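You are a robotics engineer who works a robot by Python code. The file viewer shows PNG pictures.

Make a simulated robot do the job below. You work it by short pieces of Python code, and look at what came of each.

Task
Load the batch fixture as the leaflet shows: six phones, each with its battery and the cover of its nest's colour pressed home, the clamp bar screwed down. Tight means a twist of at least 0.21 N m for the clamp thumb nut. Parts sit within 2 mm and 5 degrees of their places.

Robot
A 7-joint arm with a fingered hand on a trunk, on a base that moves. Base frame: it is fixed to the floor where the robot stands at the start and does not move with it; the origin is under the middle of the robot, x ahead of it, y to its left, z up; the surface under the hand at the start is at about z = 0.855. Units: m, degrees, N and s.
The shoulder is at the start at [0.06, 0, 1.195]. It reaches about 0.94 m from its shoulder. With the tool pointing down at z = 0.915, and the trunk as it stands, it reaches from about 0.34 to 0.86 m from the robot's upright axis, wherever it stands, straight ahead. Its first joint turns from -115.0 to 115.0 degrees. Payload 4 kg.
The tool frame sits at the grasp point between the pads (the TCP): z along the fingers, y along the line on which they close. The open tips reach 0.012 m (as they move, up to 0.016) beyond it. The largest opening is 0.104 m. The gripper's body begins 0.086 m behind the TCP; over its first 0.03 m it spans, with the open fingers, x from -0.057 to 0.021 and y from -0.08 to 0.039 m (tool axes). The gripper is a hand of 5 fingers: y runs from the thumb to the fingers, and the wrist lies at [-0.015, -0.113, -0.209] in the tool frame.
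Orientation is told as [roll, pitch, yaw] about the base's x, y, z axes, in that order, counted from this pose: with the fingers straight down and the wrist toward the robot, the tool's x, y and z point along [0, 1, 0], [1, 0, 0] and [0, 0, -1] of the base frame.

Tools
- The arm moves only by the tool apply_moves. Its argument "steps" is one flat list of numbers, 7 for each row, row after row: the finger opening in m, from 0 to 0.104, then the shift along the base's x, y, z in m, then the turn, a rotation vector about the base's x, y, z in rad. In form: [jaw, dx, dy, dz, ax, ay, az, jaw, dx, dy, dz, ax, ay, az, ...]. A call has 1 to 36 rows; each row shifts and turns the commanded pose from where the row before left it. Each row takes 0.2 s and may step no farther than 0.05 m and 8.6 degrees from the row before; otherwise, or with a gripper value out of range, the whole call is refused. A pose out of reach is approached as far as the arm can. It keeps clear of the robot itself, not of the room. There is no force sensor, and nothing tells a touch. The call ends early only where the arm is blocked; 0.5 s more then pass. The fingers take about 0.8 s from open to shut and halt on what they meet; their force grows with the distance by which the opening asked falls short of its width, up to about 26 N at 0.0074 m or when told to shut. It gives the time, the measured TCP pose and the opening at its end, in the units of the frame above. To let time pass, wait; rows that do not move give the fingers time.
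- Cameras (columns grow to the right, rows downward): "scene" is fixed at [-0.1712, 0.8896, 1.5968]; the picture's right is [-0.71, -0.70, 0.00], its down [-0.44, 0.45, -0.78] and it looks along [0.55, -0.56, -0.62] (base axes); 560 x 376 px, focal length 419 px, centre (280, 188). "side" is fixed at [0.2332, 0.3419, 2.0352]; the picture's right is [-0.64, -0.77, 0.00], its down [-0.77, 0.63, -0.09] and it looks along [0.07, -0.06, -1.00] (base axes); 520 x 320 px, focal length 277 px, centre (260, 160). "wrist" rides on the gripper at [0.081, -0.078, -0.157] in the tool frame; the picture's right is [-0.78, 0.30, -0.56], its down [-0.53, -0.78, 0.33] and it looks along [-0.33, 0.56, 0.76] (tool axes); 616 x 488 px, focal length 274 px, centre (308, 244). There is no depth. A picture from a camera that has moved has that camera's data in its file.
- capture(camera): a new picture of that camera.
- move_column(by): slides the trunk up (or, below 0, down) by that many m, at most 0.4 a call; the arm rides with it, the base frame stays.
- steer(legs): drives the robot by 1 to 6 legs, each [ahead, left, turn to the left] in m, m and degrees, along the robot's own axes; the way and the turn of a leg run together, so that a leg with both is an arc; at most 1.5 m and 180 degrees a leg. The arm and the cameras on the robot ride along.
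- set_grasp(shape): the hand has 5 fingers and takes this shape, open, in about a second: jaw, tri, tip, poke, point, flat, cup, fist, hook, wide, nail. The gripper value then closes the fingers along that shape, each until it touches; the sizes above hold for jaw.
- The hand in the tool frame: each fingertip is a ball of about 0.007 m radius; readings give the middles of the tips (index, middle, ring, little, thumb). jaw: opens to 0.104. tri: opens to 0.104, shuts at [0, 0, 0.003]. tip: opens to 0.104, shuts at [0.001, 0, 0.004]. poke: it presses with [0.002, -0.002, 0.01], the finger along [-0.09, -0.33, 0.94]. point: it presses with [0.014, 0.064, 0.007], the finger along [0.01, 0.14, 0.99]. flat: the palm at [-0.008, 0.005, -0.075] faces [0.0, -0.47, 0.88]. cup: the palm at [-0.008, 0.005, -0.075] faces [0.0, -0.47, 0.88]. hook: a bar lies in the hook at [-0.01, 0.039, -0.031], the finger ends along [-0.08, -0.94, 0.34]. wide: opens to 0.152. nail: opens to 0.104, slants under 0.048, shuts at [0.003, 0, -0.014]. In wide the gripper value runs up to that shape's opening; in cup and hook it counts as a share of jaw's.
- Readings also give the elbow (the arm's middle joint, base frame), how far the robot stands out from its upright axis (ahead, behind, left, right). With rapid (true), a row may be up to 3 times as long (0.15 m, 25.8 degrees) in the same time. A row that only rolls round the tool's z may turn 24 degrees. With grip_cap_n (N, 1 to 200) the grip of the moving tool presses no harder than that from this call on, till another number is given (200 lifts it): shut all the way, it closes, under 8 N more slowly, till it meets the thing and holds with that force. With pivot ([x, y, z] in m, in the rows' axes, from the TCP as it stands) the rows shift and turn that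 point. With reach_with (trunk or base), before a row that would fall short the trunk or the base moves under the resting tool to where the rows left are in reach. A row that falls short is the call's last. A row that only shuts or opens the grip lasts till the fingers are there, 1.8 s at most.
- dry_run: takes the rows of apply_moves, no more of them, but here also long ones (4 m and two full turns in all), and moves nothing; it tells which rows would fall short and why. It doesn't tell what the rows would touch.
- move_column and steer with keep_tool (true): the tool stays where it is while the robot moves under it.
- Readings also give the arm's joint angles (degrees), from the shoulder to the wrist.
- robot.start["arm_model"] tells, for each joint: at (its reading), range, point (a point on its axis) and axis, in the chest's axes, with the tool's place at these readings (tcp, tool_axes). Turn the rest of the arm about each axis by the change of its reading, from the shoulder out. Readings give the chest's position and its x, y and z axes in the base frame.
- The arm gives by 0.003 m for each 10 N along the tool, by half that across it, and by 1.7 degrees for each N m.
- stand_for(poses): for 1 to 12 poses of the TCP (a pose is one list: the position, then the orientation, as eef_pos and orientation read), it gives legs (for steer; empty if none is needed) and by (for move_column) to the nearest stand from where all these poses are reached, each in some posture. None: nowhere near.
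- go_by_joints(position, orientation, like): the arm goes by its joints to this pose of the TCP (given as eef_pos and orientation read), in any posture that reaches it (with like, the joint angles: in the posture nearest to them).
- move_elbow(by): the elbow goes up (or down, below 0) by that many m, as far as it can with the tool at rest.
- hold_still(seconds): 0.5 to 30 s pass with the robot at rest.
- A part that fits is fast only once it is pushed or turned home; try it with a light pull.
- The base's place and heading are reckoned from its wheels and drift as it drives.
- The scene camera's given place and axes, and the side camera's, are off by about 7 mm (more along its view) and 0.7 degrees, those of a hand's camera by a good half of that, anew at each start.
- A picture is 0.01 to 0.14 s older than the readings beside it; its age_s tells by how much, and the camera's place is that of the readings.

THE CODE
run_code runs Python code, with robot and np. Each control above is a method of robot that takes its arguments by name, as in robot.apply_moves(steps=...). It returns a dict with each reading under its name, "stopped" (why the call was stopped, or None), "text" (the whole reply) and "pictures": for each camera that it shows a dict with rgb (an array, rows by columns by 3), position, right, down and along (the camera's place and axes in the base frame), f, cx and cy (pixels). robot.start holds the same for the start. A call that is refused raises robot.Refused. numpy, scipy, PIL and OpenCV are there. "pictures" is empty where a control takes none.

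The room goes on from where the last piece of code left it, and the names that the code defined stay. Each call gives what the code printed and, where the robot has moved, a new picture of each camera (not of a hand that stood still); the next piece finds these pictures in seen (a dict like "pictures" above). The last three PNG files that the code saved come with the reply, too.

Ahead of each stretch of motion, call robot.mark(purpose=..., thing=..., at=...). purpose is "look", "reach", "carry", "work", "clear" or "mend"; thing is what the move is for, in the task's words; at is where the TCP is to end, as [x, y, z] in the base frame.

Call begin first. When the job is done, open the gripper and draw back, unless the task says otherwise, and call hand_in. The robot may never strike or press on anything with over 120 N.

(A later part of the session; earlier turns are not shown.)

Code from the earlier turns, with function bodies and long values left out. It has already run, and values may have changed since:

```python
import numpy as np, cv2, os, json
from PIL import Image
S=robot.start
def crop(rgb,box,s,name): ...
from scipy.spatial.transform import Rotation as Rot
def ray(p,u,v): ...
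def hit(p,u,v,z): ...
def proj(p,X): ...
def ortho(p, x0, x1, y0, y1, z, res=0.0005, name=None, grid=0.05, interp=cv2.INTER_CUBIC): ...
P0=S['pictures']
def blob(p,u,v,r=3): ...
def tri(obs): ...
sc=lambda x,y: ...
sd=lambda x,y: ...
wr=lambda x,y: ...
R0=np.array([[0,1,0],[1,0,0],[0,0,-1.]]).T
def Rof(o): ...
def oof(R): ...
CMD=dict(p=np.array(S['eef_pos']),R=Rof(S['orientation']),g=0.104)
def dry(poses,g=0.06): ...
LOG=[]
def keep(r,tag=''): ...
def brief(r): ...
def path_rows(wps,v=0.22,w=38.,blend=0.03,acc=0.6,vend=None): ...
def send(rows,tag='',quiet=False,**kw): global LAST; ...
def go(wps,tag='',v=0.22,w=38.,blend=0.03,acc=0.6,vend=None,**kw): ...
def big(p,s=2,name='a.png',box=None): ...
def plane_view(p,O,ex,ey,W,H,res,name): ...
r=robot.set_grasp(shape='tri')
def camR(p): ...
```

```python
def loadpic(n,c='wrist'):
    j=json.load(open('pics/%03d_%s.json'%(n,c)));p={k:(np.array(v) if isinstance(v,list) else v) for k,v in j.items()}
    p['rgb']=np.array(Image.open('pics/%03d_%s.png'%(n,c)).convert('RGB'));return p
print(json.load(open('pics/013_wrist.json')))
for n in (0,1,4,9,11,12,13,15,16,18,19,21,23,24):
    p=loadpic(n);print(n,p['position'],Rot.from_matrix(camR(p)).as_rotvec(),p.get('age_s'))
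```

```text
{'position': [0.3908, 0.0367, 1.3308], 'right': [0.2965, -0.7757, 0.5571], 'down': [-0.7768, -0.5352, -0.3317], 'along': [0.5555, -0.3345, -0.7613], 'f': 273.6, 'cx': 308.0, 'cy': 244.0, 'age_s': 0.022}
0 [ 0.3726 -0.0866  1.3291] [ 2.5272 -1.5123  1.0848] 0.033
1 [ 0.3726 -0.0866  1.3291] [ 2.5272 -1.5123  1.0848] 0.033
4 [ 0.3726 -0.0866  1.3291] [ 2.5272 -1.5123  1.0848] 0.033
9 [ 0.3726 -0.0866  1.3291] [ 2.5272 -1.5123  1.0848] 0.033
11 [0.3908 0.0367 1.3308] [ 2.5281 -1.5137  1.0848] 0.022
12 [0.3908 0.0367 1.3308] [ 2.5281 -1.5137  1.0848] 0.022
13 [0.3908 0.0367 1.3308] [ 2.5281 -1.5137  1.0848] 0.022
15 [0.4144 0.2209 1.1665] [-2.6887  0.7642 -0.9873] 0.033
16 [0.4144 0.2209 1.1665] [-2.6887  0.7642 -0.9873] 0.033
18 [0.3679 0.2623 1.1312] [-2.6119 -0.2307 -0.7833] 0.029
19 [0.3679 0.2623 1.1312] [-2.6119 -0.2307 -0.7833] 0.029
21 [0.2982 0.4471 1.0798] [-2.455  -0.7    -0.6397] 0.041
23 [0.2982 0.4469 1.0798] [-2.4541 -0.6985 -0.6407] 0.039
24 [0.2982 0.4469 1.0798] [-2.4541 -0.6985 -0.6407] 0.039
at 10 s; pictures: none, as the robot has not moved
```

```python
from scipy.optimize import least_squares
MT=np.array([0.081,-0.078,-0.1564]);MR=Rot.from_rotvec([-0.672,0.6725,2.5064]).as_matrix()
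def toolpose_from_pic(p):
    R=camR(p)@MR.T;return np.array(p['position'])-R@MT,R
LOG.append(dict(tag='start',pic=P0['wrist'],pos=np.array(S['eef_pos']),ori=np.array(S['orientation']),cmd_p=np.array(S['eef_pos']),cmd_R=R0,tips=np.array(S['fingertips']),w=0.1036))
man={0:dict(bt_fr=(569,739),bt_nr=(493,871),fx_fr=(442,916),fx_nr=(208,1316),cv_fl=(677,670),cv_fr=(940,818),cv_nl=(336,1336),cv_nr=(783,1420),hR=(526,722)),
1:dict(ph_fr=(266,180),bt_nl=(97,279),bt_nr=(895,1368),fx_fr=(831,1442),cv_fl=(1139,1113),cv_fr=(1372,1449),hL=(372,270),hR=(1001,1161)),
2:dict(ph_nr=(251,249),ph_fr=(921,523),fx_nl=(205,339),fx_fl=(729,524),bt_nl=(792,537),hL=(956,610)),
4:dict(ph_nl=(770,348),ph_nr=(425,808),ph_fr=(1165,1183),fx_nl=(289,987),fx_fl=(916,1243),bt_nl=(993,1235),bt_fl=(1184,1314),hL=(1202,1413)),
5:dict(bt_fr=(378,588),bt_nr=(275,714),fx_fr=(205,751),cv_fl=(514,531),cv_fr=(813,707),cv_nl=(36,1178),cv_nr=(582,1303),hR=(317,560))}
def disc(p,u,v,r=10,dark=False):
    # centre of a filled bright (or dark) disc, from the convex hull of its half-contrast outline
    s=8;u0,v0=int(u),int(v)
    g=cv2.copyMakeBorder(p['rgb'],r,r,r,r,cv2.BORDER_REPLICATE)[v0:v0+2*r+1,u0:u0+2*r+1].astype(np.float32).mean(2)
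    if dark:g=255-g
    G=cv2.resize(g,None,fx=s,fy=s,interpolation=cv2.INTER_CUBIC)
    c=G[(r-2)*s:(r+3)*s,(r-2)*s:(r+3)*s];b=np.median(g)
    m=(G>b+0.4*(np.percentile(c,60)-b)).astype(np.uint8)
    m=cv2.morphologyEx(m,cv2.MORPH_CLOSE,np.ones((9,9)));m=cv2.morphologyEx(m,cv2.MORPH_OPEN,np.ones((11,11)))
    cs,_=cv2.findContours(m,cv2.RETR_EXTERNAL,cv2.CHAIN_APPROX_NONE)
    cs=sorted(cs,key=lambda k:-cv2.pointPolygonTest(k,((u-u0+r)*s,(v-v0+r)*s),True))
    M=cv2.moments(cv2.convexHull(cs[0]))
    return u0-r+(M['m10']/M['m00']+.5)/s,v0-r+(M['m01']/M['m00']+.5)/s
OBS=[];tiles=[]
for i,d in man.items():
    for k,(x,y) in d.items():
        p=LOG[i]['pic'];u,v=disc(p,x/3,y/3,r=(12 if i==4 else 8),dark=k[0]=='h')
        if np.hypot(u-x/3,v-y/3)>0.9: print('manual',i,k,u-x/3,v-y/3);u,v=x/3,y/3
        OBS.append((i,k,u,v))
        t=cv2.warpAffine(p['rgb'],np.array([[6,0,75-6*(u-.5)],[0,6,75-6*(v-.5)]]),(150,150),flags=cv2.INTER_CUBIC);cv2.drawMarker(t,(75,75),(255,0,0),0,8,1);cv2.putText(t,'%d %s'%(i,k),(2,12),0,.45,(0,255,0));tiles.append(t)
def sheet(tiles,n,name):
    tiles=list(tiles)
    while len(tiles)%n:tiles.append(np.zeros_like(tiles[0]))
    Image.fromarray(np.vstack([np.hstack(tiles[i:i+n]) for i in range(0,len(tiles),n)])).save(name)
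sheet(tiles,8,'a.png')
def mkcam(t,R,mt,mr,f=273.6):
    Rc=R@MR@Rot.from_rotvec(mr).as_matrix()
    return dict(position=t+R@(MT+mt),right=Rc[:,0],down=Rc[:,1],along=Rc[:,2],f=f,cx=308.,cy=244.)
def meas_pose(l):
    t,R=toolpose_from_pic(l['pic']);R2=Rof(l['ori'])
    return (t+l['pos'])/2,Rot.from_matrix([R,R2]).mean().as_matrix()
def BA(OBS,same_z=(),fit_f=False,verbose=True,sp=0.0005,sr=0.08):
    views=sorted({o[0] for o in OBS});names=sorted({o[1] for o in OBS})
    base={i:meas_pose(LOG[i]) for i in views}
    X0=[]
    for k in names:
        o=[(LOG[i]['pic'],(u,v)) for i,kk,u,v in OBS if kk==k]
        X0.append(tri(o)[0] if len(o)>1 else hit(o[0][0],*o[0][1],0.835))
    nv=len(views)
    iv=np.array([views.index(o[0]) for o in OBS]);ik=np.array([names.index(o[1]) for o in OBS]);uv=np.array([o[2:4] for o in OBS])
    def unpack(x):
        cams={};tp={}
        for j,i in enumerate(views):
            d=x[7+6*j:13+6*j];tp[i]=(base[i][0]+d[:3],Rot.from_rotvec(d[3:]).as_matrix()@base[i][1]);cams[i]=mkcam(*tp[i],x[:3],x[3:6],273.6*(1+x[6]))
        return cams,x[7+6*nv:].reshape(-1,3),tp
    def res(x):
        cams,X,_=unpack(x);e=np.zeros((len(OBS),2))
        for j,i in enumerate(views): m=iv==j;e[m]=proj(cams[i],X[ik[m]])-uv[m]
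        r=[e.ravel()/0.25,x[:3]/0.003,x[3:6]/np.radians(0.4),[x[6]/(0.02 if fit_f else 1e-5)]]
        for j,i in enumerate(views):
            d=x[7+6*j:13+6*j];r+=[d[:3]/(np.array([0.005,0.005,sp]) if i==5 else sp),d[3:]/np.radians(np.array([sr,sr,0.3 if i==5 else sr]))]
        for grp in same_z:
            z=X[[j for j,k in enumerate(names) if k.startswith(grp)],2];r.append((z-z.mean())/0.00005)
        return np.concatenate(r)
    x0=np.r_[np.zeros(7+6*nv),np.ravel(X0)]
    s=least_squares(res,x0,x_scale=0.001,loss='soft_l1',f_scale=2.0)
    cams,X,tp=unpack(s.x);C=np.linalg.pinv(s.jac.T@s.jac);sd_=np.sqrt(np.diag(C))
    if verbose:
        e=s.fun[:2*len(OBS)]*0.25
        print('rms px',np.sqrt((e**2).mean()),'mount mm',s.x[:3]*1e3,'+-',sd_[:3]*1e3,'deg',np.degrees(s.x[3:6]),'+-',np.degrees(sd_[3:6]),'f',273.6*(1+s.x[6]))
        for j,i in enumerate(views):
            l=LOG[i];print(i,'true-cmd',((tp[i][0]-l['cmd_p'])*1e3).round(2),'true-eef',((tp[i][0]-l['pos'])*1e3).round(2),'true-pic',((tp[i][0]-toolpose_from_pic(l['pic'])[0])*1e3).round(2),'rot',np.degrees(s.x[10+6*j:13+6*j]).round(2))
    for i in views: cams[i]['rgb']=LOG[i]['pic']['rgb']
    return dict(mt=s.x[:3],mr=s.x[3:6],cams=cams,X=dict(zip(names,X)),tp=tp,e=s.fun[:2*len(OBS)].reshape(-1,2)*0.25)
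B=BA(OBS,same_z=[('ph_','bt_','cv_'),('fx_',),('h',)])
for k,v in B['X'].items():print(k,v)
B2=BA(OBS,same_z=[('ph_','bt_','cv_'),('fx_',),('h',)],fit_f=True)
```

```text
manual 1 bt_nl -1.377662406815766 -0.5962460063897765
manual 1 bt_nr 1.1041666666666856 1.5625
manual 2 bt_nl 1.4977179034157757 -0.3774293286219006
manual 4 hL 0.10863207887240378 0.9215623986157766
rms px 0.09531350230003852 mount mm [0.0542 0.8191 0.0533] +- [1.5139 1.3366 2.9997] deg [ 0.0155  0.4954 -0.165 ] +- [0.179  0.1359 0.1913] f 273.60000368378314
0 true-cmd [ 0.09 -0.3  -0.07] true-eef [ 0.09 -0.3  -0.07] true-pic [ 0.63  0.13 -0.37] rot [-0.01 -0.04 -0.03]
1 true-cmd [ 1.43 -0.18 -0.6 ] true-eef [-0.47 -0.28 -0.1 ] true-pic [-0.4   0.19 -0.3 ] rot [0.   0.03 0.03]
2 true-cmd [-0.53 -0.13 -0.02] true-eef [-0.33  0.77 -0.52] true-pic [-0.03 -0.82  0.12] rot [-0.02 -0.    0.01]
4 true-cmd [-0.93  0.39 -1.08] true-eef [ 0.27 -0.01  0.22] true-pic [0.22 0.3  0.53] rot [ 0.   -0.04 -0.01]
5 true-cmd [-0.03  0.67 -0.6 ] true-eef [-0.03  0.67 -0.6 ] true-pic [-0.72  0.72  1.12] rot [ 0.01 -0.   -0.02]
bt_fl [0.5592 0.4924 0.8576]
bt_fr [0.5918 0.0308 0.8576]
bt_nl [0.4752 0.4862 0.8576]
bt_nr [0.5085 0.0251 0.8576]
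cv_fl [0.6692 0.0002 0.8576]
cv_fr [ 0.6845 -0.2131  0.8576]
cv_nl [ 0.3171 -0.0249  0.8576]
cv_nr [ 0.3324 -0.2386  0.8576]
fx_fl [0.4453 0.4739 0.8647]
fx_fr [0.477  0.0326 0.8647]
fx_nl [0.282  0.4621 0.8647]
fx_nr [0.3137 0.0208 0.8647]
hL [0.5492 0.468  0.8776]
hR [0.5788 0.0539 0.8776]
ph_fr [0.5416 0.5268 0.8576]
ph_nl [0.2627 0.7197 0.8576]
ph_nr [0.2785 0.5078 0.8576]
rms px 0.09535763707216793 mount mm [0.3649 0.1013 0.0464] +- [1.5988 1.7774 2.9997] deg [ 0.0516  0.5229 -0.1755] +- [0.1888 0.143  0.1919] f 274.34242191618836
0 true-cmd [ 0.06 -0.24 -0.05] true-eef [ 0.06 -0.24 -0.05] true-pic [ 0.6   0.2  -0.35] rot [ 0.   -0.04 -0.03]
1 true-cmd [ 1.5  -0.22 -0.58] true-eef [-0.4  -0.32 -0.08] true-pic [-0.33  0.14 -0.27] rot [-0.    0.03  0.03]
2 true-cmd [-0.53 -0.17 -0.04] true-eef [-0.33  0.73 -0.54] true-pic [-0.03 -0.86  0.1 ] rot [-0.02 -0.01  0.02]
4 true-cmd [-0.96  0.41 -1.1 ] true-eef [0.24 0.01 0.2 ] true-pic [0.2  0.32 0.51] rot [ 0.   -0.04 -0.02]
5 true-cmd [ 0.04  0.79 -0.61] true-eef [ 0.04  0.79 -0.61] true-pic [-0.65  0.84  1.11] rot [ 0.02 -0.01 -0.01]
at 10 s; pictures: a.png
```

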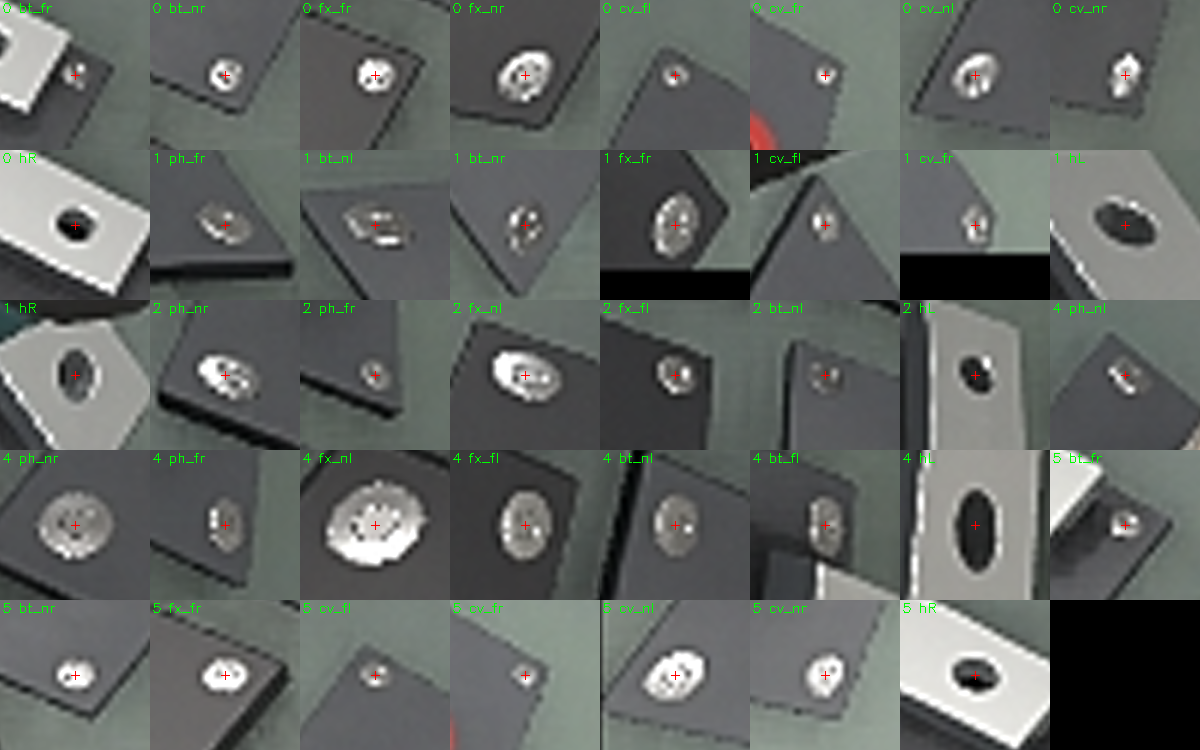

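```python
CAL=dict(mt=B['mt'].copy(),mr=B['mr'].copy())
def toolcam(): return mkcam(np.zeros(3),np.eye(3),CAL['mt'],CAL['mr'])
def ball_outline(cam,c,rad,n=48):
    d=c-cam['position'];D=np.linalg.norm(d);d/=D;a=np.cross(d,[0,0,1.]);a/=np.linalg.norm(a);b=np.cross(d,a)
    t=np.linspace(0,2*np.pi,n);return proj(cam,c-d*rad**2/D+rad*np.sqrt(1-(rad/D)**2)*(np.cos(t)[:,None]*a+np.sin(t)[:,None]*b))
def zoom(rgb,u0,v0,w,h,s,polys=(),pts=(),gamma=1.0):
    im=cv2.warpAffine(rgb,np.array([[s,0,-s*u0+(s-1)/2],[0,s,-s*v0+(s-1)/2]],float),(int(w*s),int(h*s)),flags=cv2.INTER_CUBIC)
    if gamma!=1: im=(255*(im/255.)**gamma).astype(np.uint8)
    for P in polys: cv2.polylines(im,[np.round((np.asarray(P)-[u0,v0])*s*16-8).astype(np.int32)],False,(255,0,0),1,cv2.LINE_AA,4)
    for P in pts: cv2.drawMarker(im,tuple(int(x) for x in np.round((np.asarray(P)-[u0,v0])*s-.5)),(0,255,0),0,8,1)
    return im
tiles=[]
for i in (0,2,3,4):
    l=LOG[i];c=toolcam();polys=[ball_outline(c,t,0.007) for t in l['tips'][[0,1,2,4]]]
    tiles.append(zoom(l['pic']['rgb'],295,205,80,70,8,polys,gamma=0.7));tiles.append(zoom(l['pic']['rgb'],245,340,80,70,8,polys,gamma=0.7))
sheet(tiles[:4],2,'a.png');sheet(tiles[4:],2,'b.png')
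```

```text
at 10 s; pictures: a.png, b.png
```

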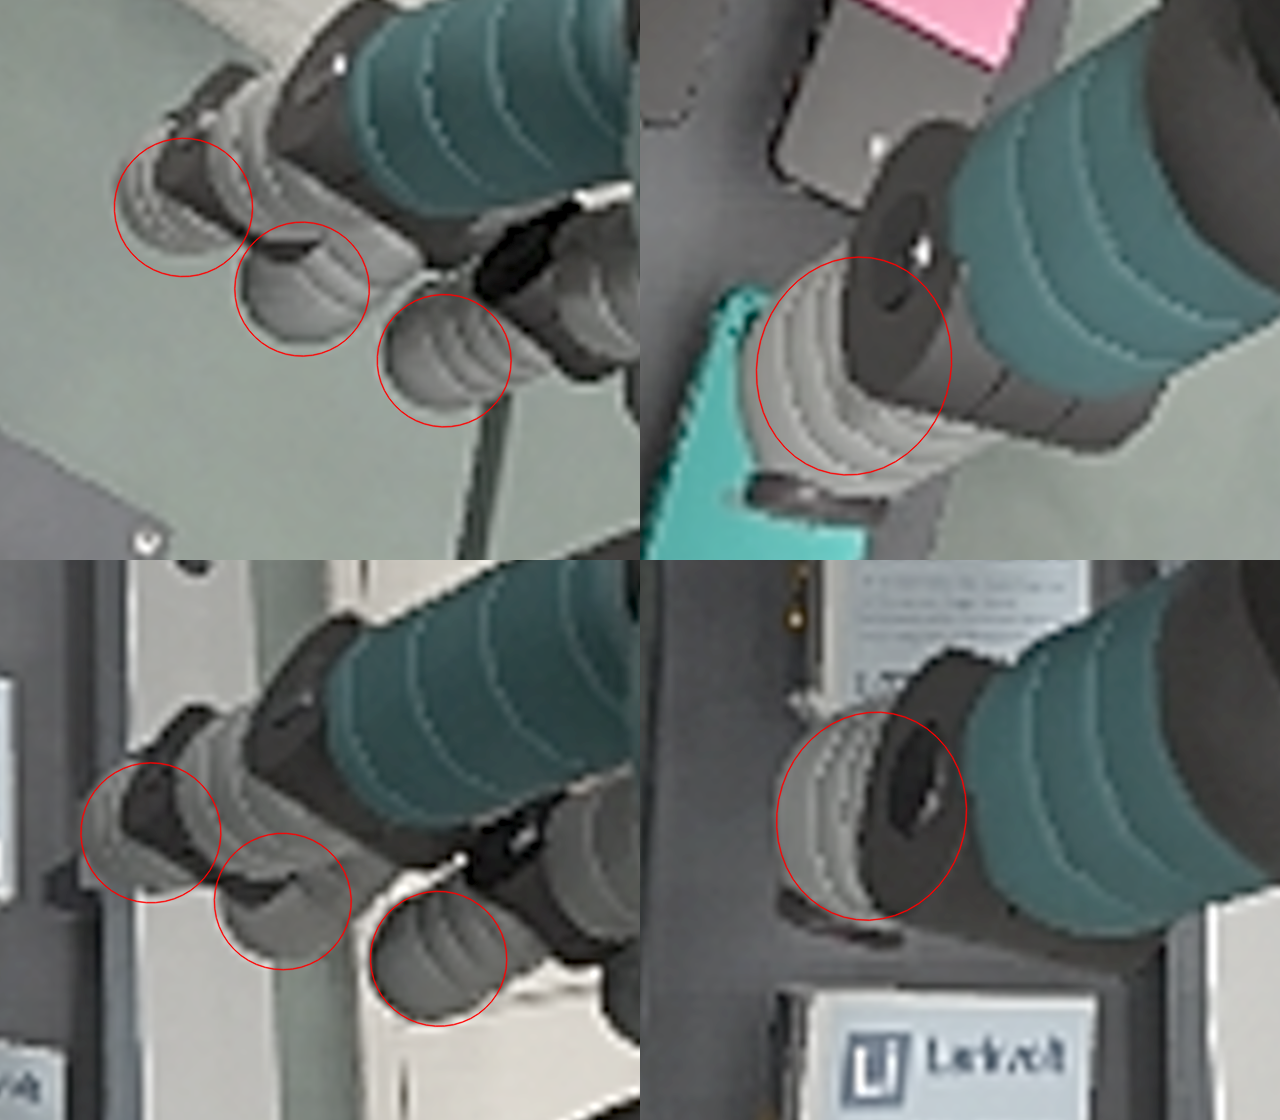

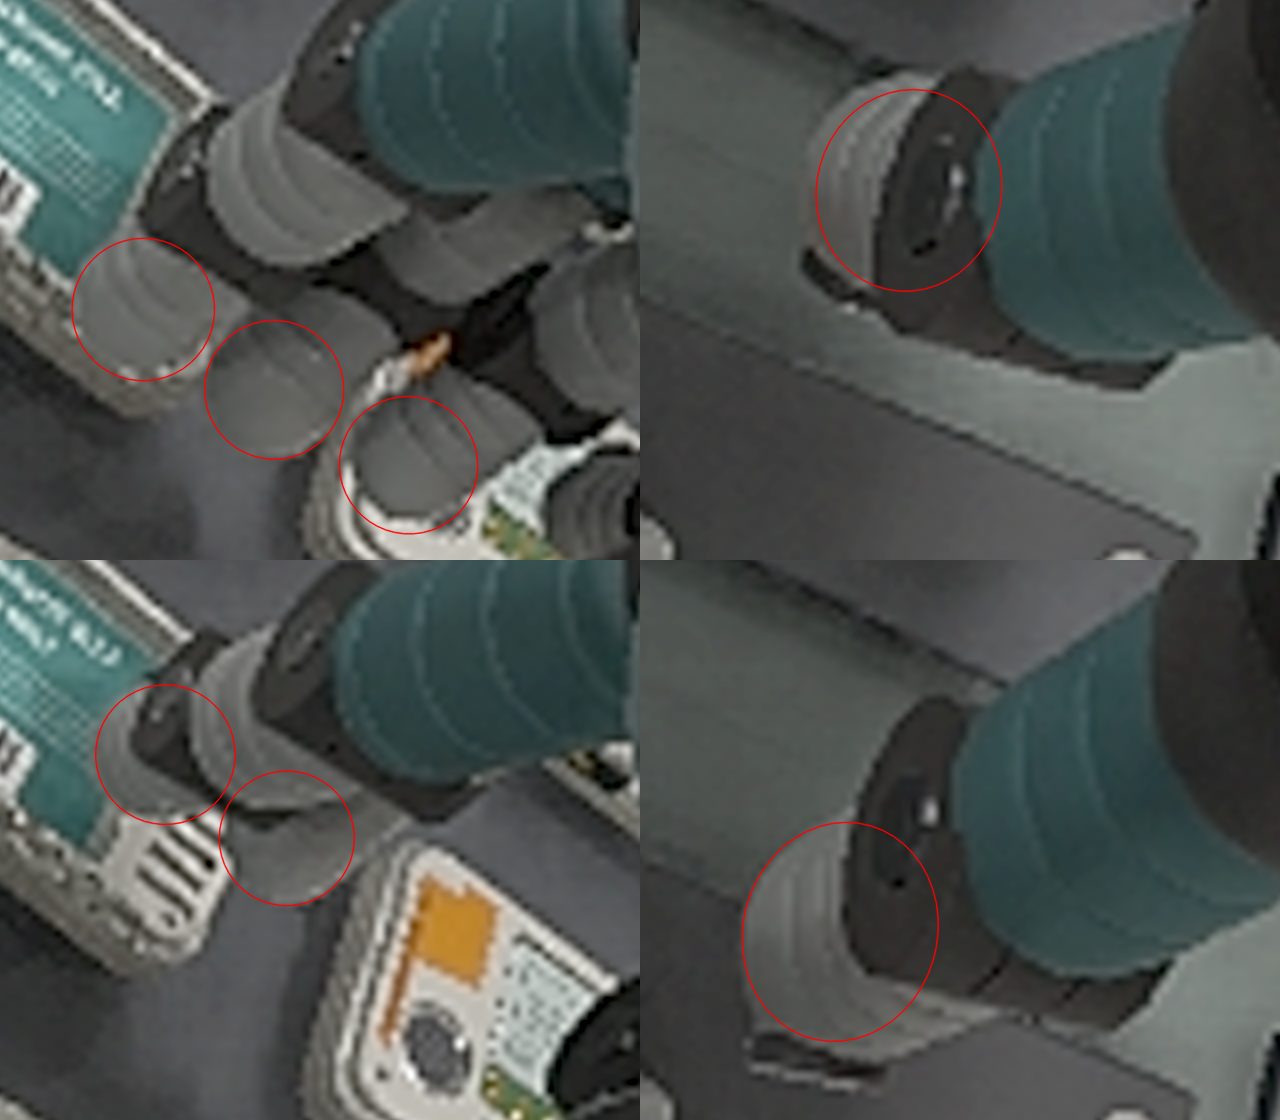

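```python
TH=4.11;FO=np.array([0.3795,0.24735,0]);RF=Rot.from_euler('z',TH,degrees=True).as_matrix()
def W(a,b,z): return FO+RF@np.array([a,b,z])
def Fc(X): return (np.asarray(X)-FO)@RF
def top(cam,a0,a1,b0,b1,z,res=0.0002,grid=0.01,gamma=1.0,label=True):
    A,Bb=np.meshgrid(a1-(np.arange(round((a1-a0)/res))+.5)*res,b1-(np.arange(round((b1-b0)/res))+.5)*res,indexing='ij')
    uv=proj(cam,FO+np.stack([A,Bb,np.full_like(A,z)],-1)@RF.T).astype(np.float32)
    im=np.ascontiguousarray(cv2.remap(cam['rgb'],uv[...,0]-.5,uv[...,1]-.5,cv2.INTER_CUBIC))
    if gamma!=1: im=(255*(im/255.)**gamma).astype(np.uint8)
    if grid:
        for a in np.arange(np.ceil(a0/grid-1e-6)*grid,a1,grid):
            r=int(round((a1-a)/res-.5))
            if label: cv2.putText(im,'%d'%round(a*1e3),(1,r+4),0,0.38,(255,255,0),1)
            for b in np.arange(np.ceil(b0/grid-1e-6)*grid,b1,grid):
                cv2.drawMarker(im,(int(round((b1-b)/res-.5)),r),(255,255,0),0,4,1)
        if label:
            for b in np.arange(np.ceil(b0/grid-1e-6)*grid,b1,grid): cv2.putText(im,'%d'%round(b*1e3),(int((b1-b)/res)-10,10),0,0.38,(255,255,0),1)
    return im
def hp(im,s=8):
    g=im.astype(np.float32).mean(2);g=cv2.GaussianBlur(g,(0,0),1.5)-cv2.GaussianBlur(g,(0,0),s);return (g-g.mean())/g.std()
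def bestz(c1,c2,a0,a1,b0,b1,zs):
    sc=[(hp(top(c1,a0,a1,b0,b1,z,grid=0))*hp(top(c2,a0,a1,b0,b1,z,grid=0))).mean() for z in zs];i=int(np.argmax(sc));return round(zs[i],4),round(float(sc[i]),2)
C=B['cams']
for k,v in B['X'].items():print(k,Fc(v))
Image.fromarray(np.hstack([top(C[4],-0.1,0.17,0.26,0.50,0.881,0.0003,0.02),top(C[2],-0.1,0.17,0.26,0.50,0.881,0.0003,0.02)])).save('a.png')
Image.fromarray(top(C[2],-0.1,0.21,-0.08,0.24,0.870,0.00022,0.02,0.6)).save('b.png')
zs=np.arange(0.865,0.895,0.0002)
print('phone',bestz(C[2],C[4],-0.06,-0.02,0.285,0.315,zs),'bay',bestz(C[2],C[4],0.0,0.025,0.285,0.31,zs))
print('batt',bestz(C[2],C[1],0.115,0.145,0.14,0.17,zs),bestz(C[2],C[1],0.12,0.15,0.08,0.11,zs),bestz(C[0],C[1],0.125,0.155,-0.11,-0.08,zs))
```

```text
bt_fl [0.1968 0.2315 0.8576]
bt_fr [ 0.1962 -0.2312  0.8576]
bt_nl [0.1126 0.2314 0.8576]
bt_nr [ 0.1128 -0.2309  0.8576]
cv_fl [ 0.2712 -0.2672  0.8576]
cv_fr [ 0.2712 -0.4811  0.8576]
cv_nl [-0.0817 -0.2671  0.8576]
cv_nr [-0.0818 -0.4813  0.8576]
fx_fl [0.0819 0.2213 0.8647]
fx_fr [ 0.0819 -0.2211  0.8647]
fx_nl [-0.0818  0.2212  0.8647]
fx_nr [-0.0818 -0.2212  0.8647]
hL [0.1851 0.2079 0.8776]
hR [ 0.185  -0.2073  0.8776]
ph_fr [0.1817 0.2671 0.8576]
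ph_nl [-0.0826  0.4795  0.8576]
ph_nr [-0.0821  0.267   0.8576]
phone (np.float64(0.878), 0.69) bay (np.float64(0.873), 0.5)
batt (np.float64(0.8738), 0.69) (np.float64(0.8754), 0.8) (np.float64(0.8736), 0.78)
at 10 s; pictures: a.png, b.png
```

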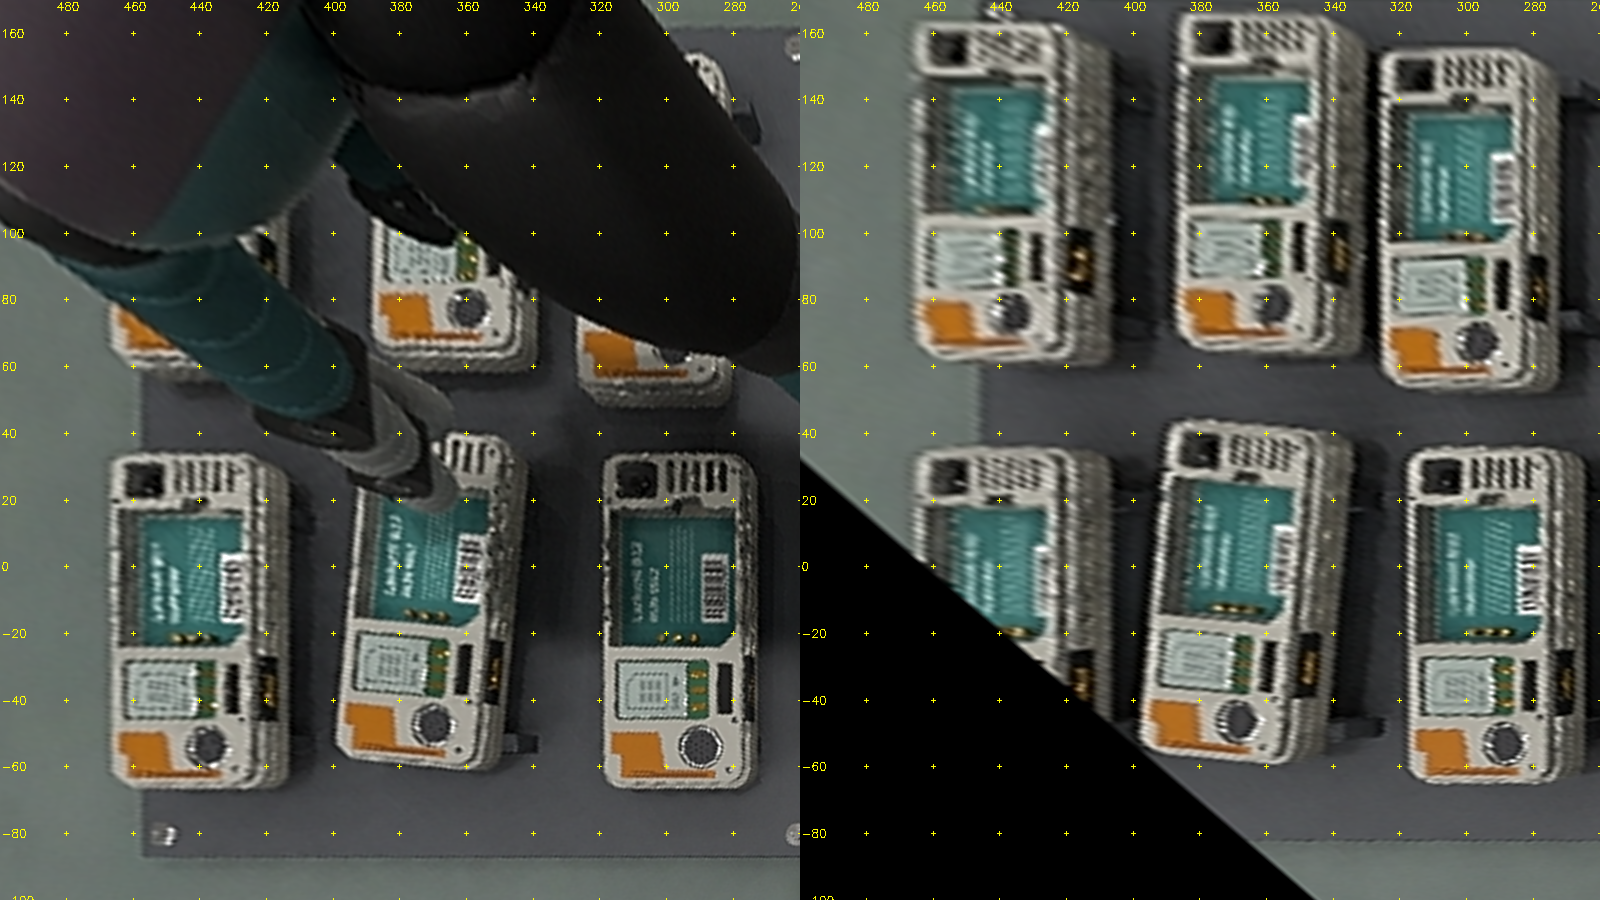

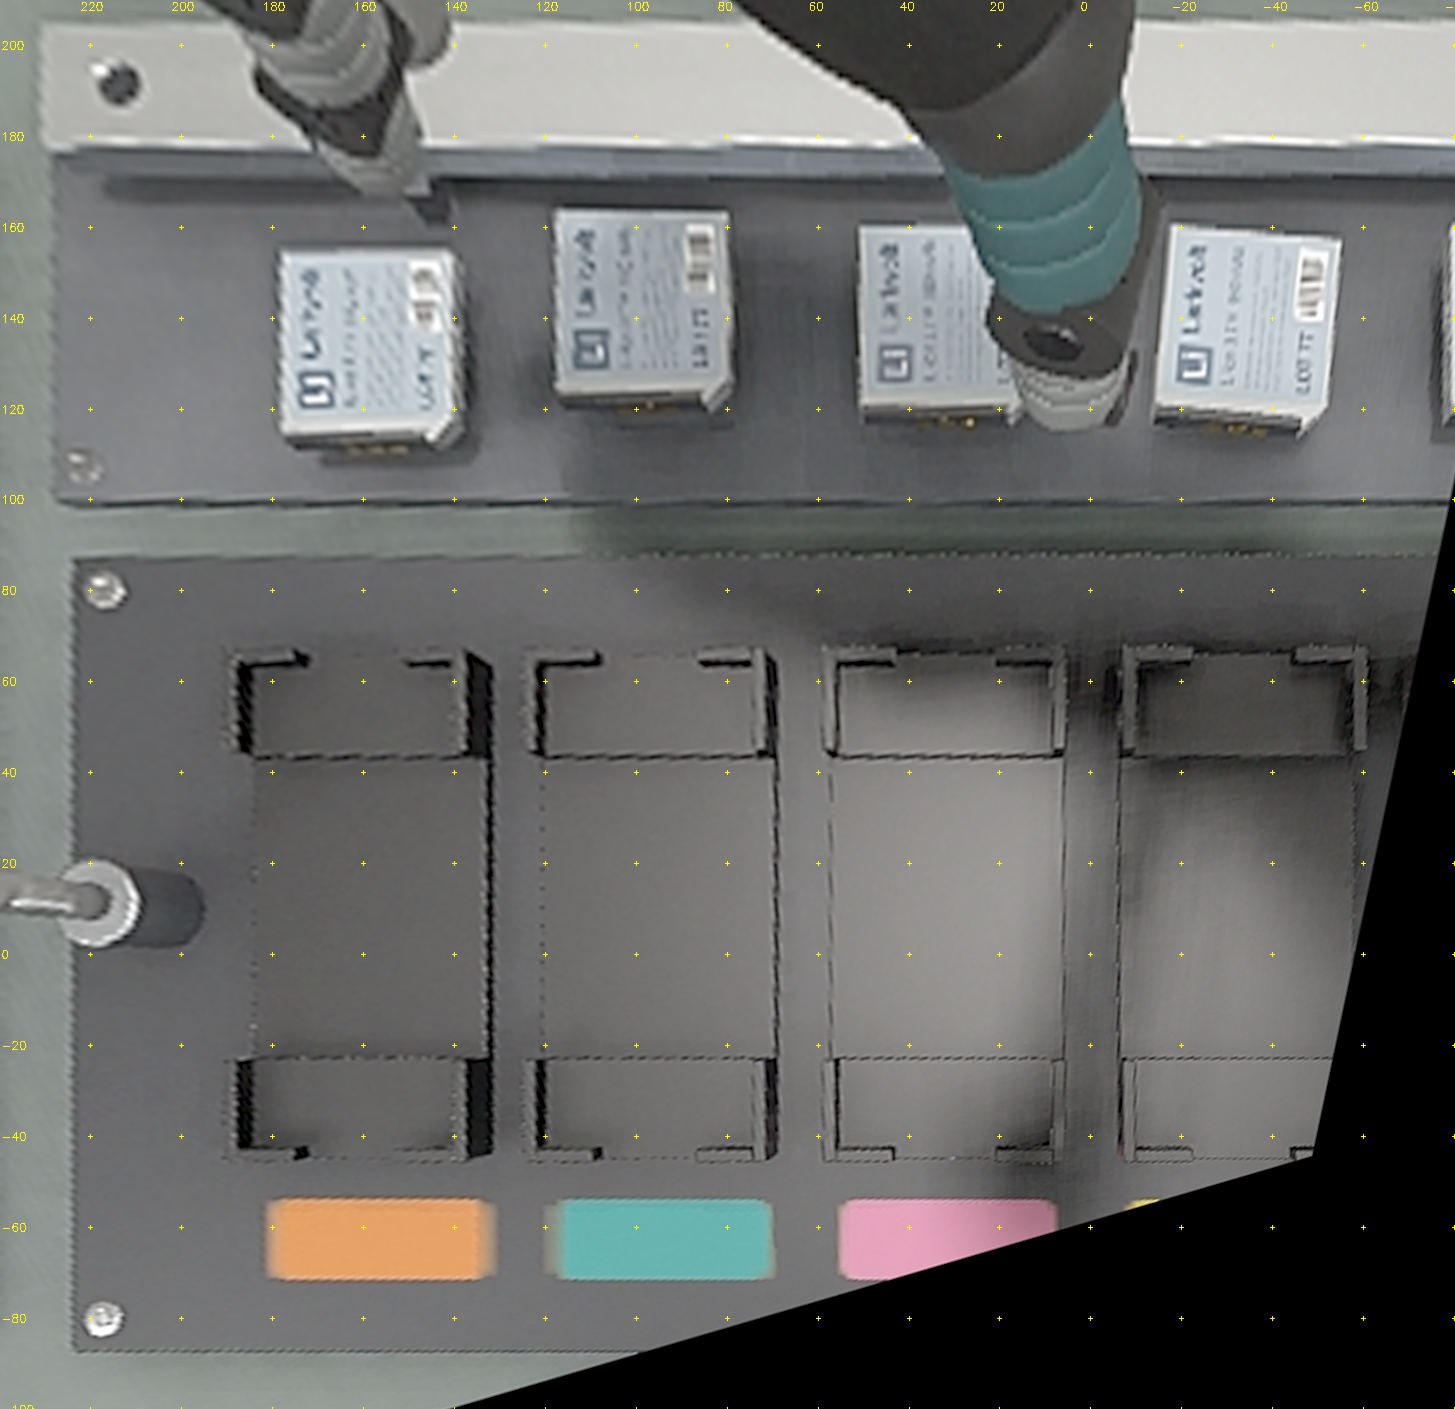

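```python
Image.fromarray(zoom(C[2]['rgb'],55,145,185,160,8,gamma=0.55)).save('a.png')
Image.fromarray(zoom(C[4]['rgb'],60,375,250,113,7,gamma=0.5)).save('b.png')
Image.fromarray(np.vstack([zoom(C[4]['rgb'],165,210,150,120,8,gamma=0.8),zoom(C[2]['rgb'],90,35,150,95,8,gamma=0.8)])).save('c.png')
```

```text
at 10 s; pictures: a.png, b.png, c.png
```

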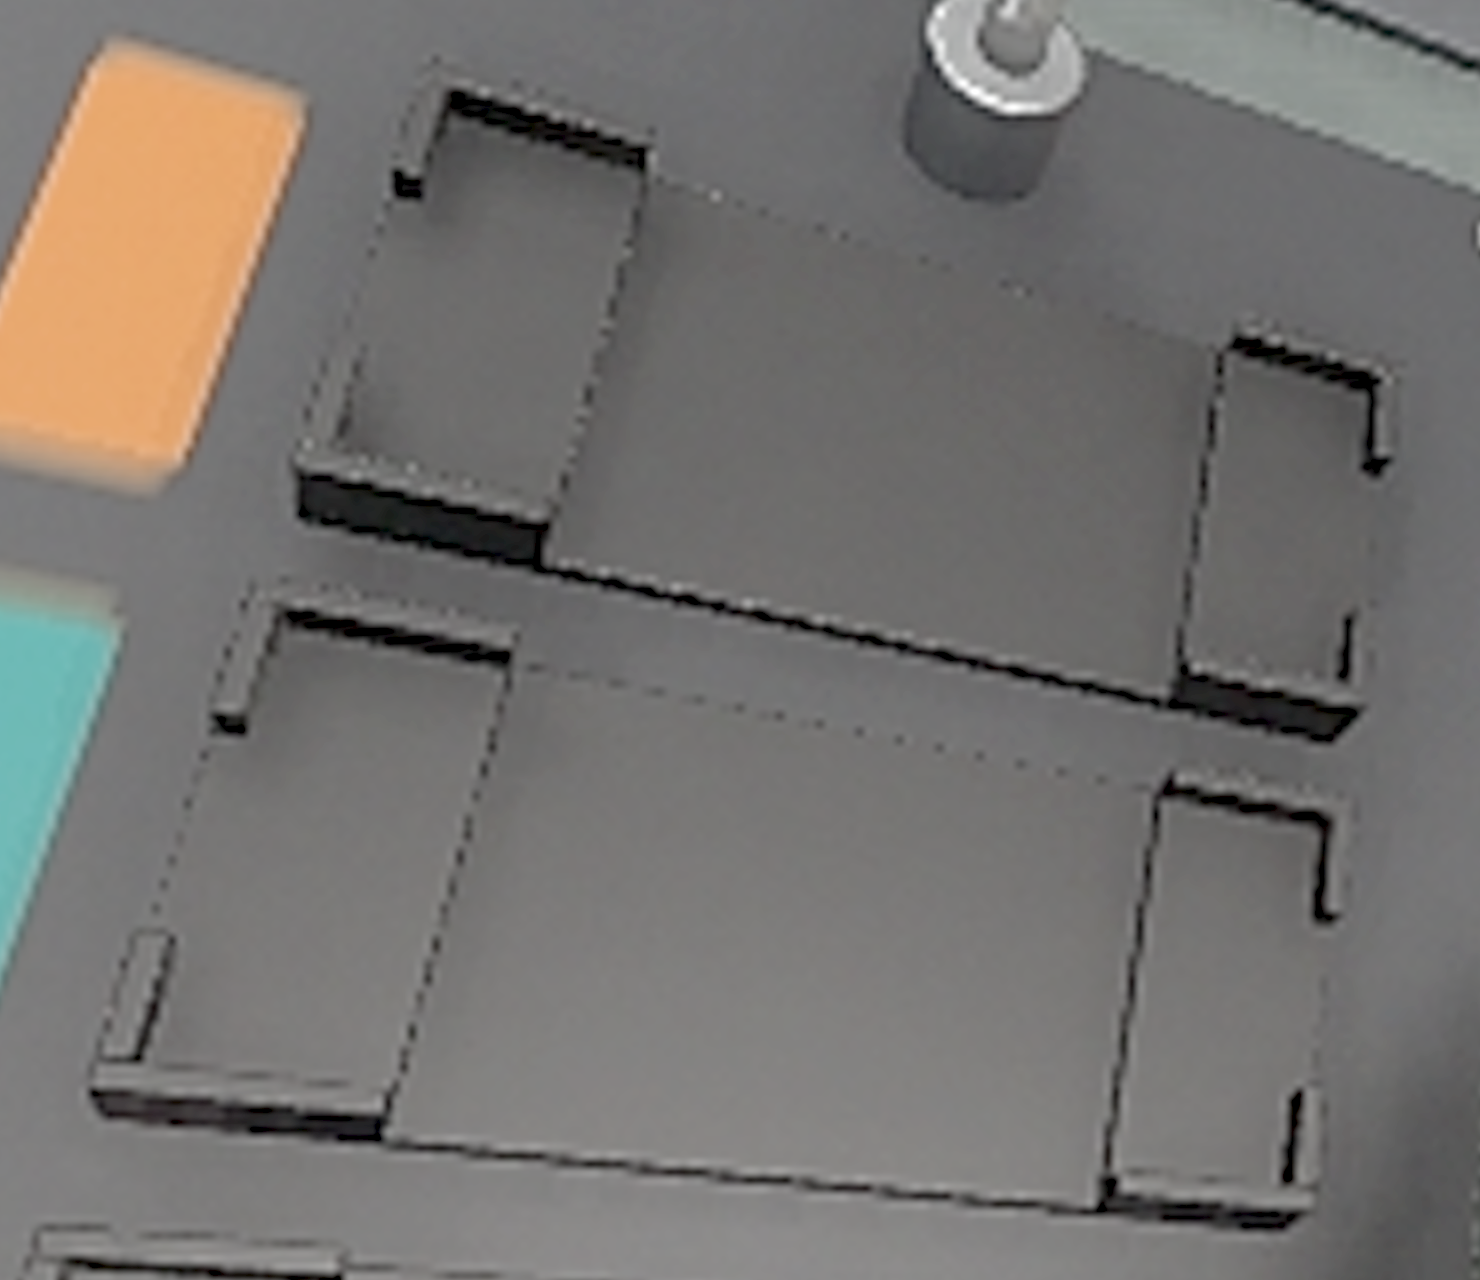

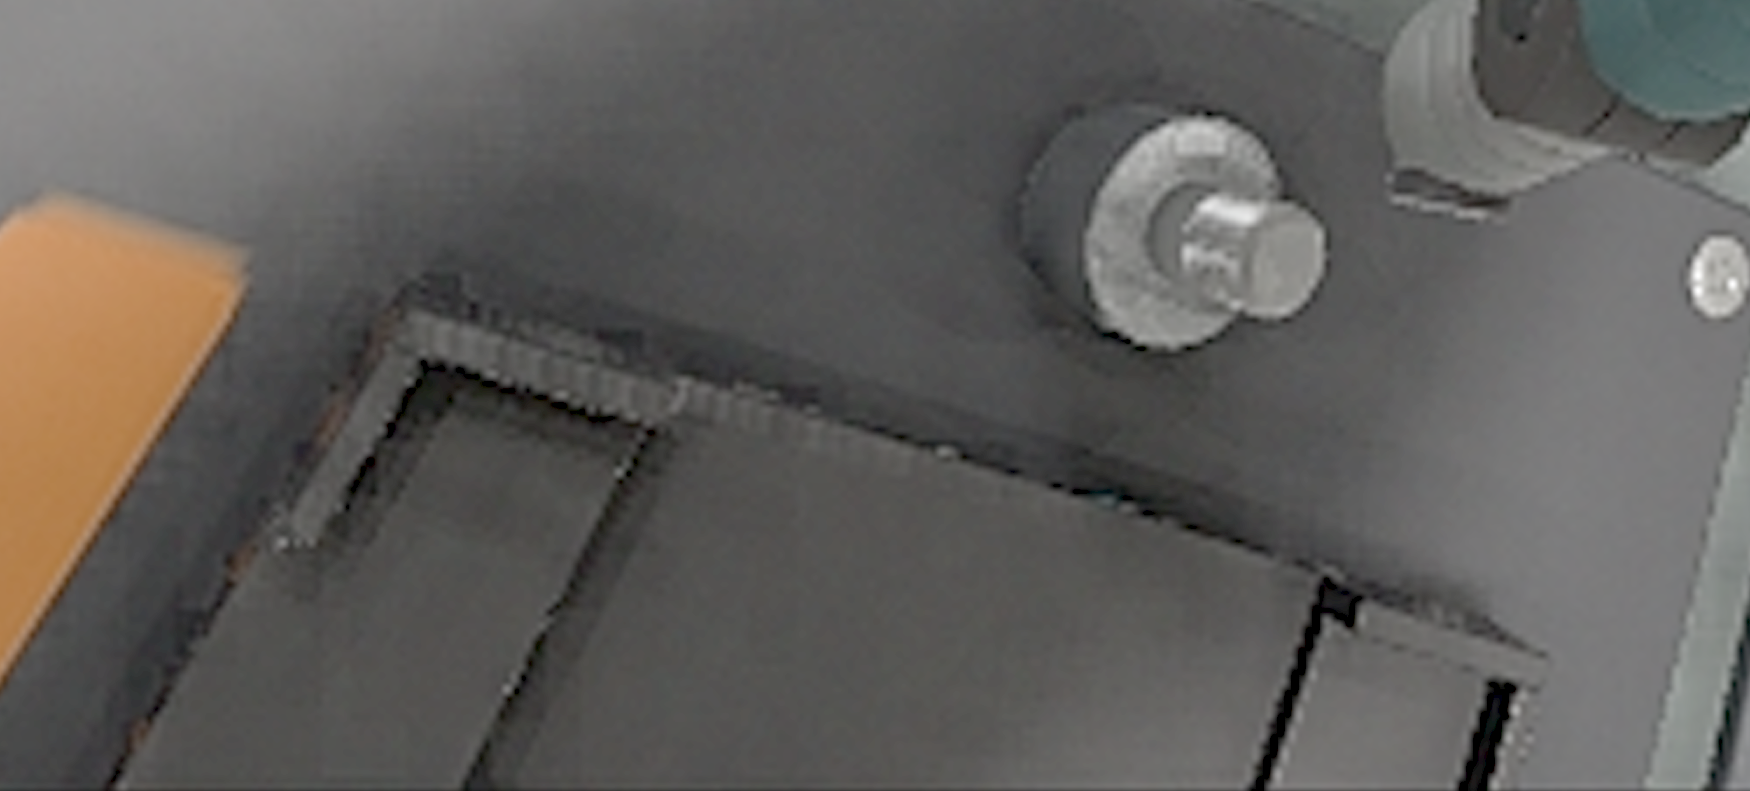

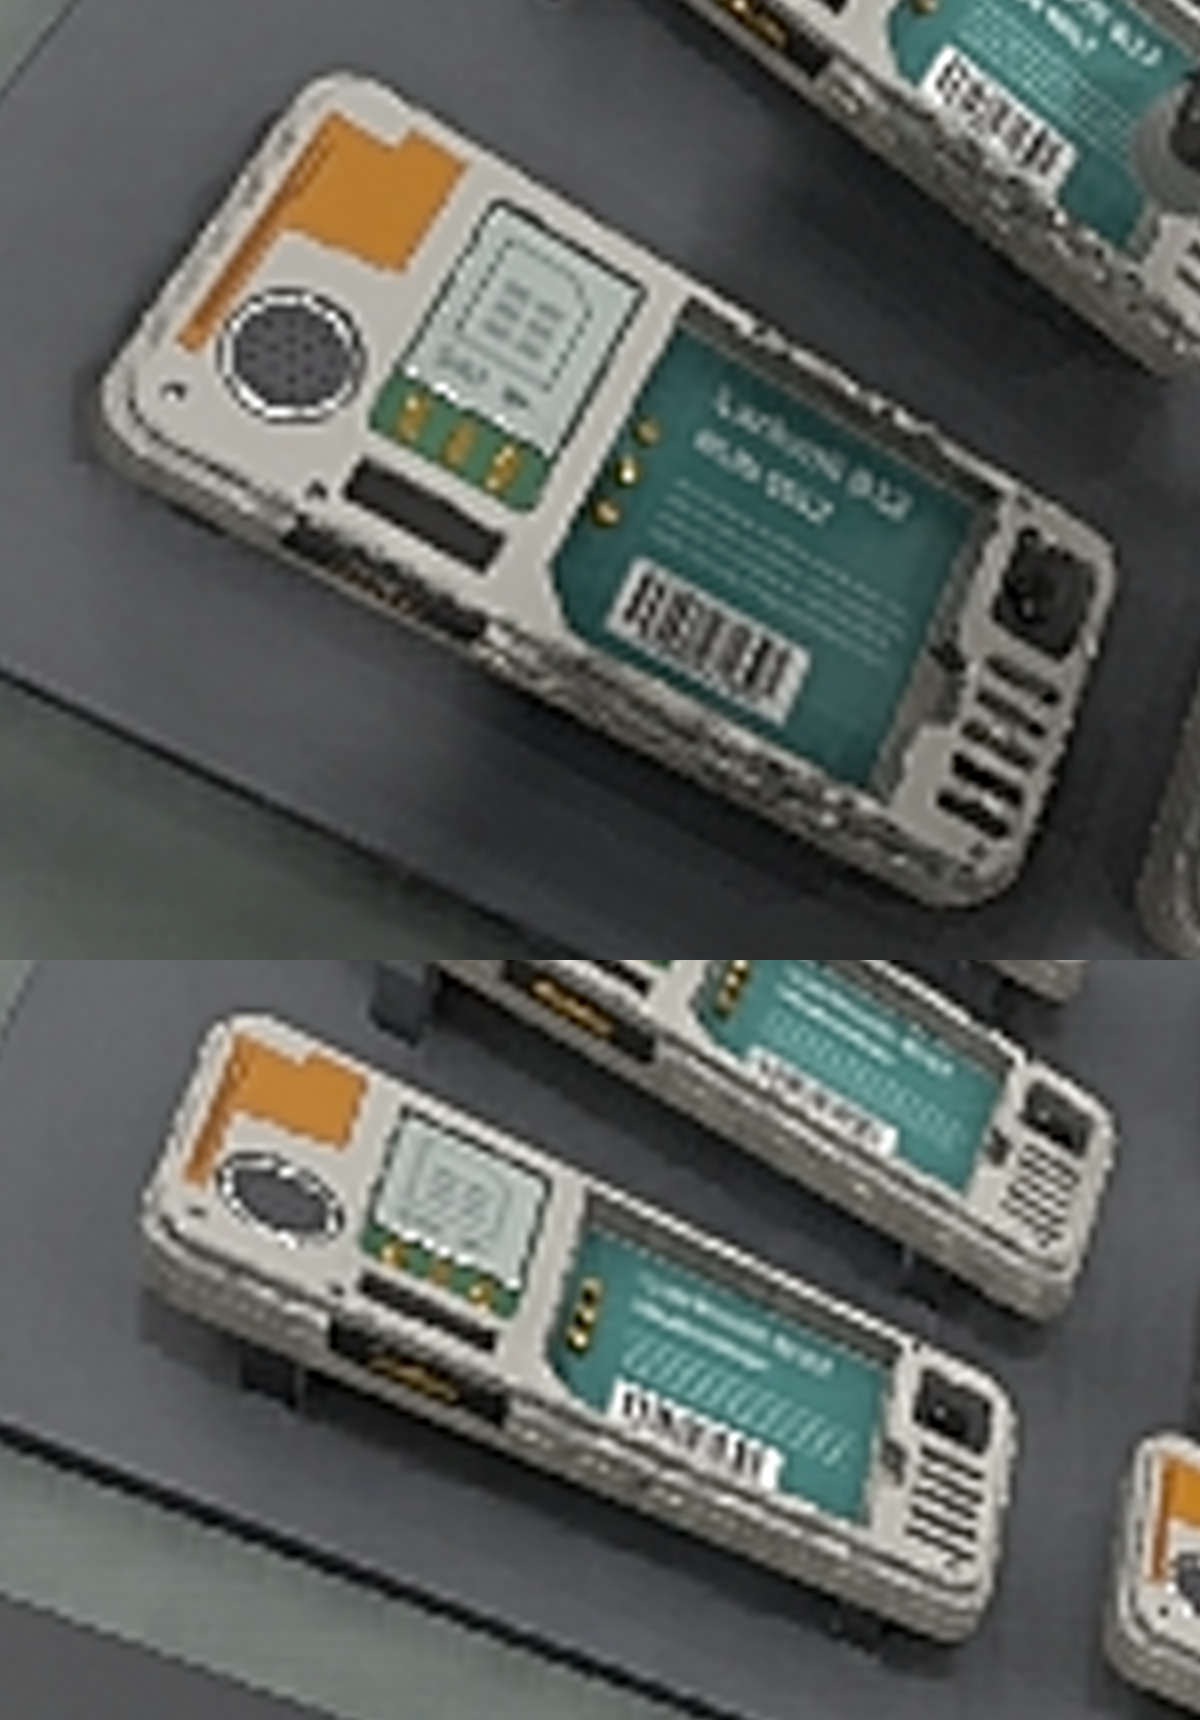

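```python
def nest_boxes(m,k):
    a0,b0,pit,Lh,Wh,t,zp,zb,zf,zt,pa,eb=m;bc=b0+(2.5-k)*pit
    L1=[(a0-Lh-t,a0+Lh+t,bc-Wh-t,bc+Wh+t,zp,zb)];L2=[];L3=[]
    for s in(-1,1):
        aa=sorted((a0+s*pa,a0+s*(Lh+t)));L2.append((*aa,bc-Wh-t,bc+Wh+t,zb,zf))
        for q in(-1,1):
            L3.append((*aa,*sorted((bc+q*Wh,bc+q*(Wh+t))),zf,zt));L3.append((*sorted((a0+s*Lh,a0+s*(Lh+t))),*sorted((bc+q*eb,bc+q*Wh)),zf,zt))
    return [L1,L2,L3]
def WW(P): return FO+np.asarray(P,float)@RF.T
def render_nests(cam,m,ks,ss=6):
    im=np.zeros((488*ss,616*ss),np.uint8);c=Fc(cam['position'])
    def poly(P,col): cv2.fillConvexPoly(im,np.round((proj(cam,WW(P))*ss-.5)*16).astype(np.int32),col,8,4)
    for k in ks:
        for layer in nest_boxes(m,k):
            for a0,a1,b0,b1,z0,z1 in layer:
                if c[0]<a0: poly([[a0,b0,z0],[a0,b1,z0],[a0,b1,z1],[a0,b0,z1]],255)
                if c[0]>a1: poly([[a1,b0,z0],[a1,b1,z0],[a1,b1,z1],[a1,b0,z1]],255)
                if c[1]<b0: poly([[a0,b0,z0],[a1,b0,z0],[a1,b0,z1],[a0,b0,z1]],255)
                if c[1]>b1: poly([[a0,b1,z0],[a1,b1,z0],[a1,b1,z1],[a0,b1,z1]],255)
            for a0,a1,b0,b1,z0,z1 in layer: poly([[a0,b0,z1],[a1,b0,z1],[a1,b1,z1],[a0,b1,z1]],0)
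    return cv2.resize(im,(616,488),interpolation=cv2.INTER_AREA).astype(np.float32)/255
def darkness(cam):
    g=cam['rgb'].mean(2).astype(np.uint8);bg=cv2.medianBlur(g,21).astype(np.float32);return np.clip(1-g/np.maximum(bg,10),-0.3,1)
m0=np.array([.0105,0,.065,.0535,.0235,.0025,.864,.866,.868,.872,.033,.011])
use={2:[0,1,2,3],1:[1,2,3,4,5],0:[4,5]}
masks={}
for i,ks in use.items():
    mk=render_nests(C[i],m0,ks)>0.05;masks[i]=cv2.dilate(mk.astype(np.uint8),np.ones((7,7)))>0
Dk={i:darkness(C[i]) for i in use}
def resn(m,sg):
    return np.concatenate([cv2.GaussianBlur(0.9*render_nests(C[i],m,ks)-Dk[i],(0,0),sg)[masks[i]] for i,ks in use.items()])
def gn(f,x,h,it,lam=1e-3):
    x=np.array(x,float);h=np.broadcast_to(h,x.shape)
    for _ in range(it):
        r=f(x);J=np.stack([(f(x+np.eye(len(x))[j]*h[j])-f(x-np.eye(len(x))[j]*h[j]))/2 for j in range(len(x))],1)
        H=J.T@J;d=-np.linalg.solve(H+lam*np.diag(np.diag(H))+1e-9*np.eye(len(x)),J.T@r);x=x+np.clip(d,-5,5)*h
    return x
m=gn(lambda x:resn(x,1.5),m0,0.0002,4);print(m*1e3)
m=gn(lambda x:resn(x,0.8),m,0.00015,4);print(m*1e3,np.std(resn(m,0.8)))
def nest_wire(cam,m,ks):
    out=[]
    for k in ks:
        for a0,a1,b0,b1,z0,z1 in nest_boxes(m,k)[2]: out.append(proj(cam,WW([[a0,b0,z1],[a1,b0,z1],[a1,b1,z1],[a0,b1,z1],[a0,b0,z1]])))
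    return out
Image.fromarray(zoom(C[2]['rgb'],25,145,215,240,6,nest_wire(C[2],m,[0,1,2]),gamma=0.55)).save('a.png')
Image.fromarray(zoom(C[4]['rgb'],60,375,250,113,7,nest_wire(C[4],m,[0]),gamma=0.5)).save('b.png')
```

```text
[ 10.0905   0.4549  63.8771  52.193   23.1227   2.6861 863.4117 866.6338 870.442  876.      32.9817  11.4773]
[ 10.1908   0.3016  63.7135  52.1401  23.1029   2.6022 864.5481 867.9054 871.8406 877.6917  32.9786  11.3102] 0.11755627
at 10 s; pictures: a.png, b.png
```

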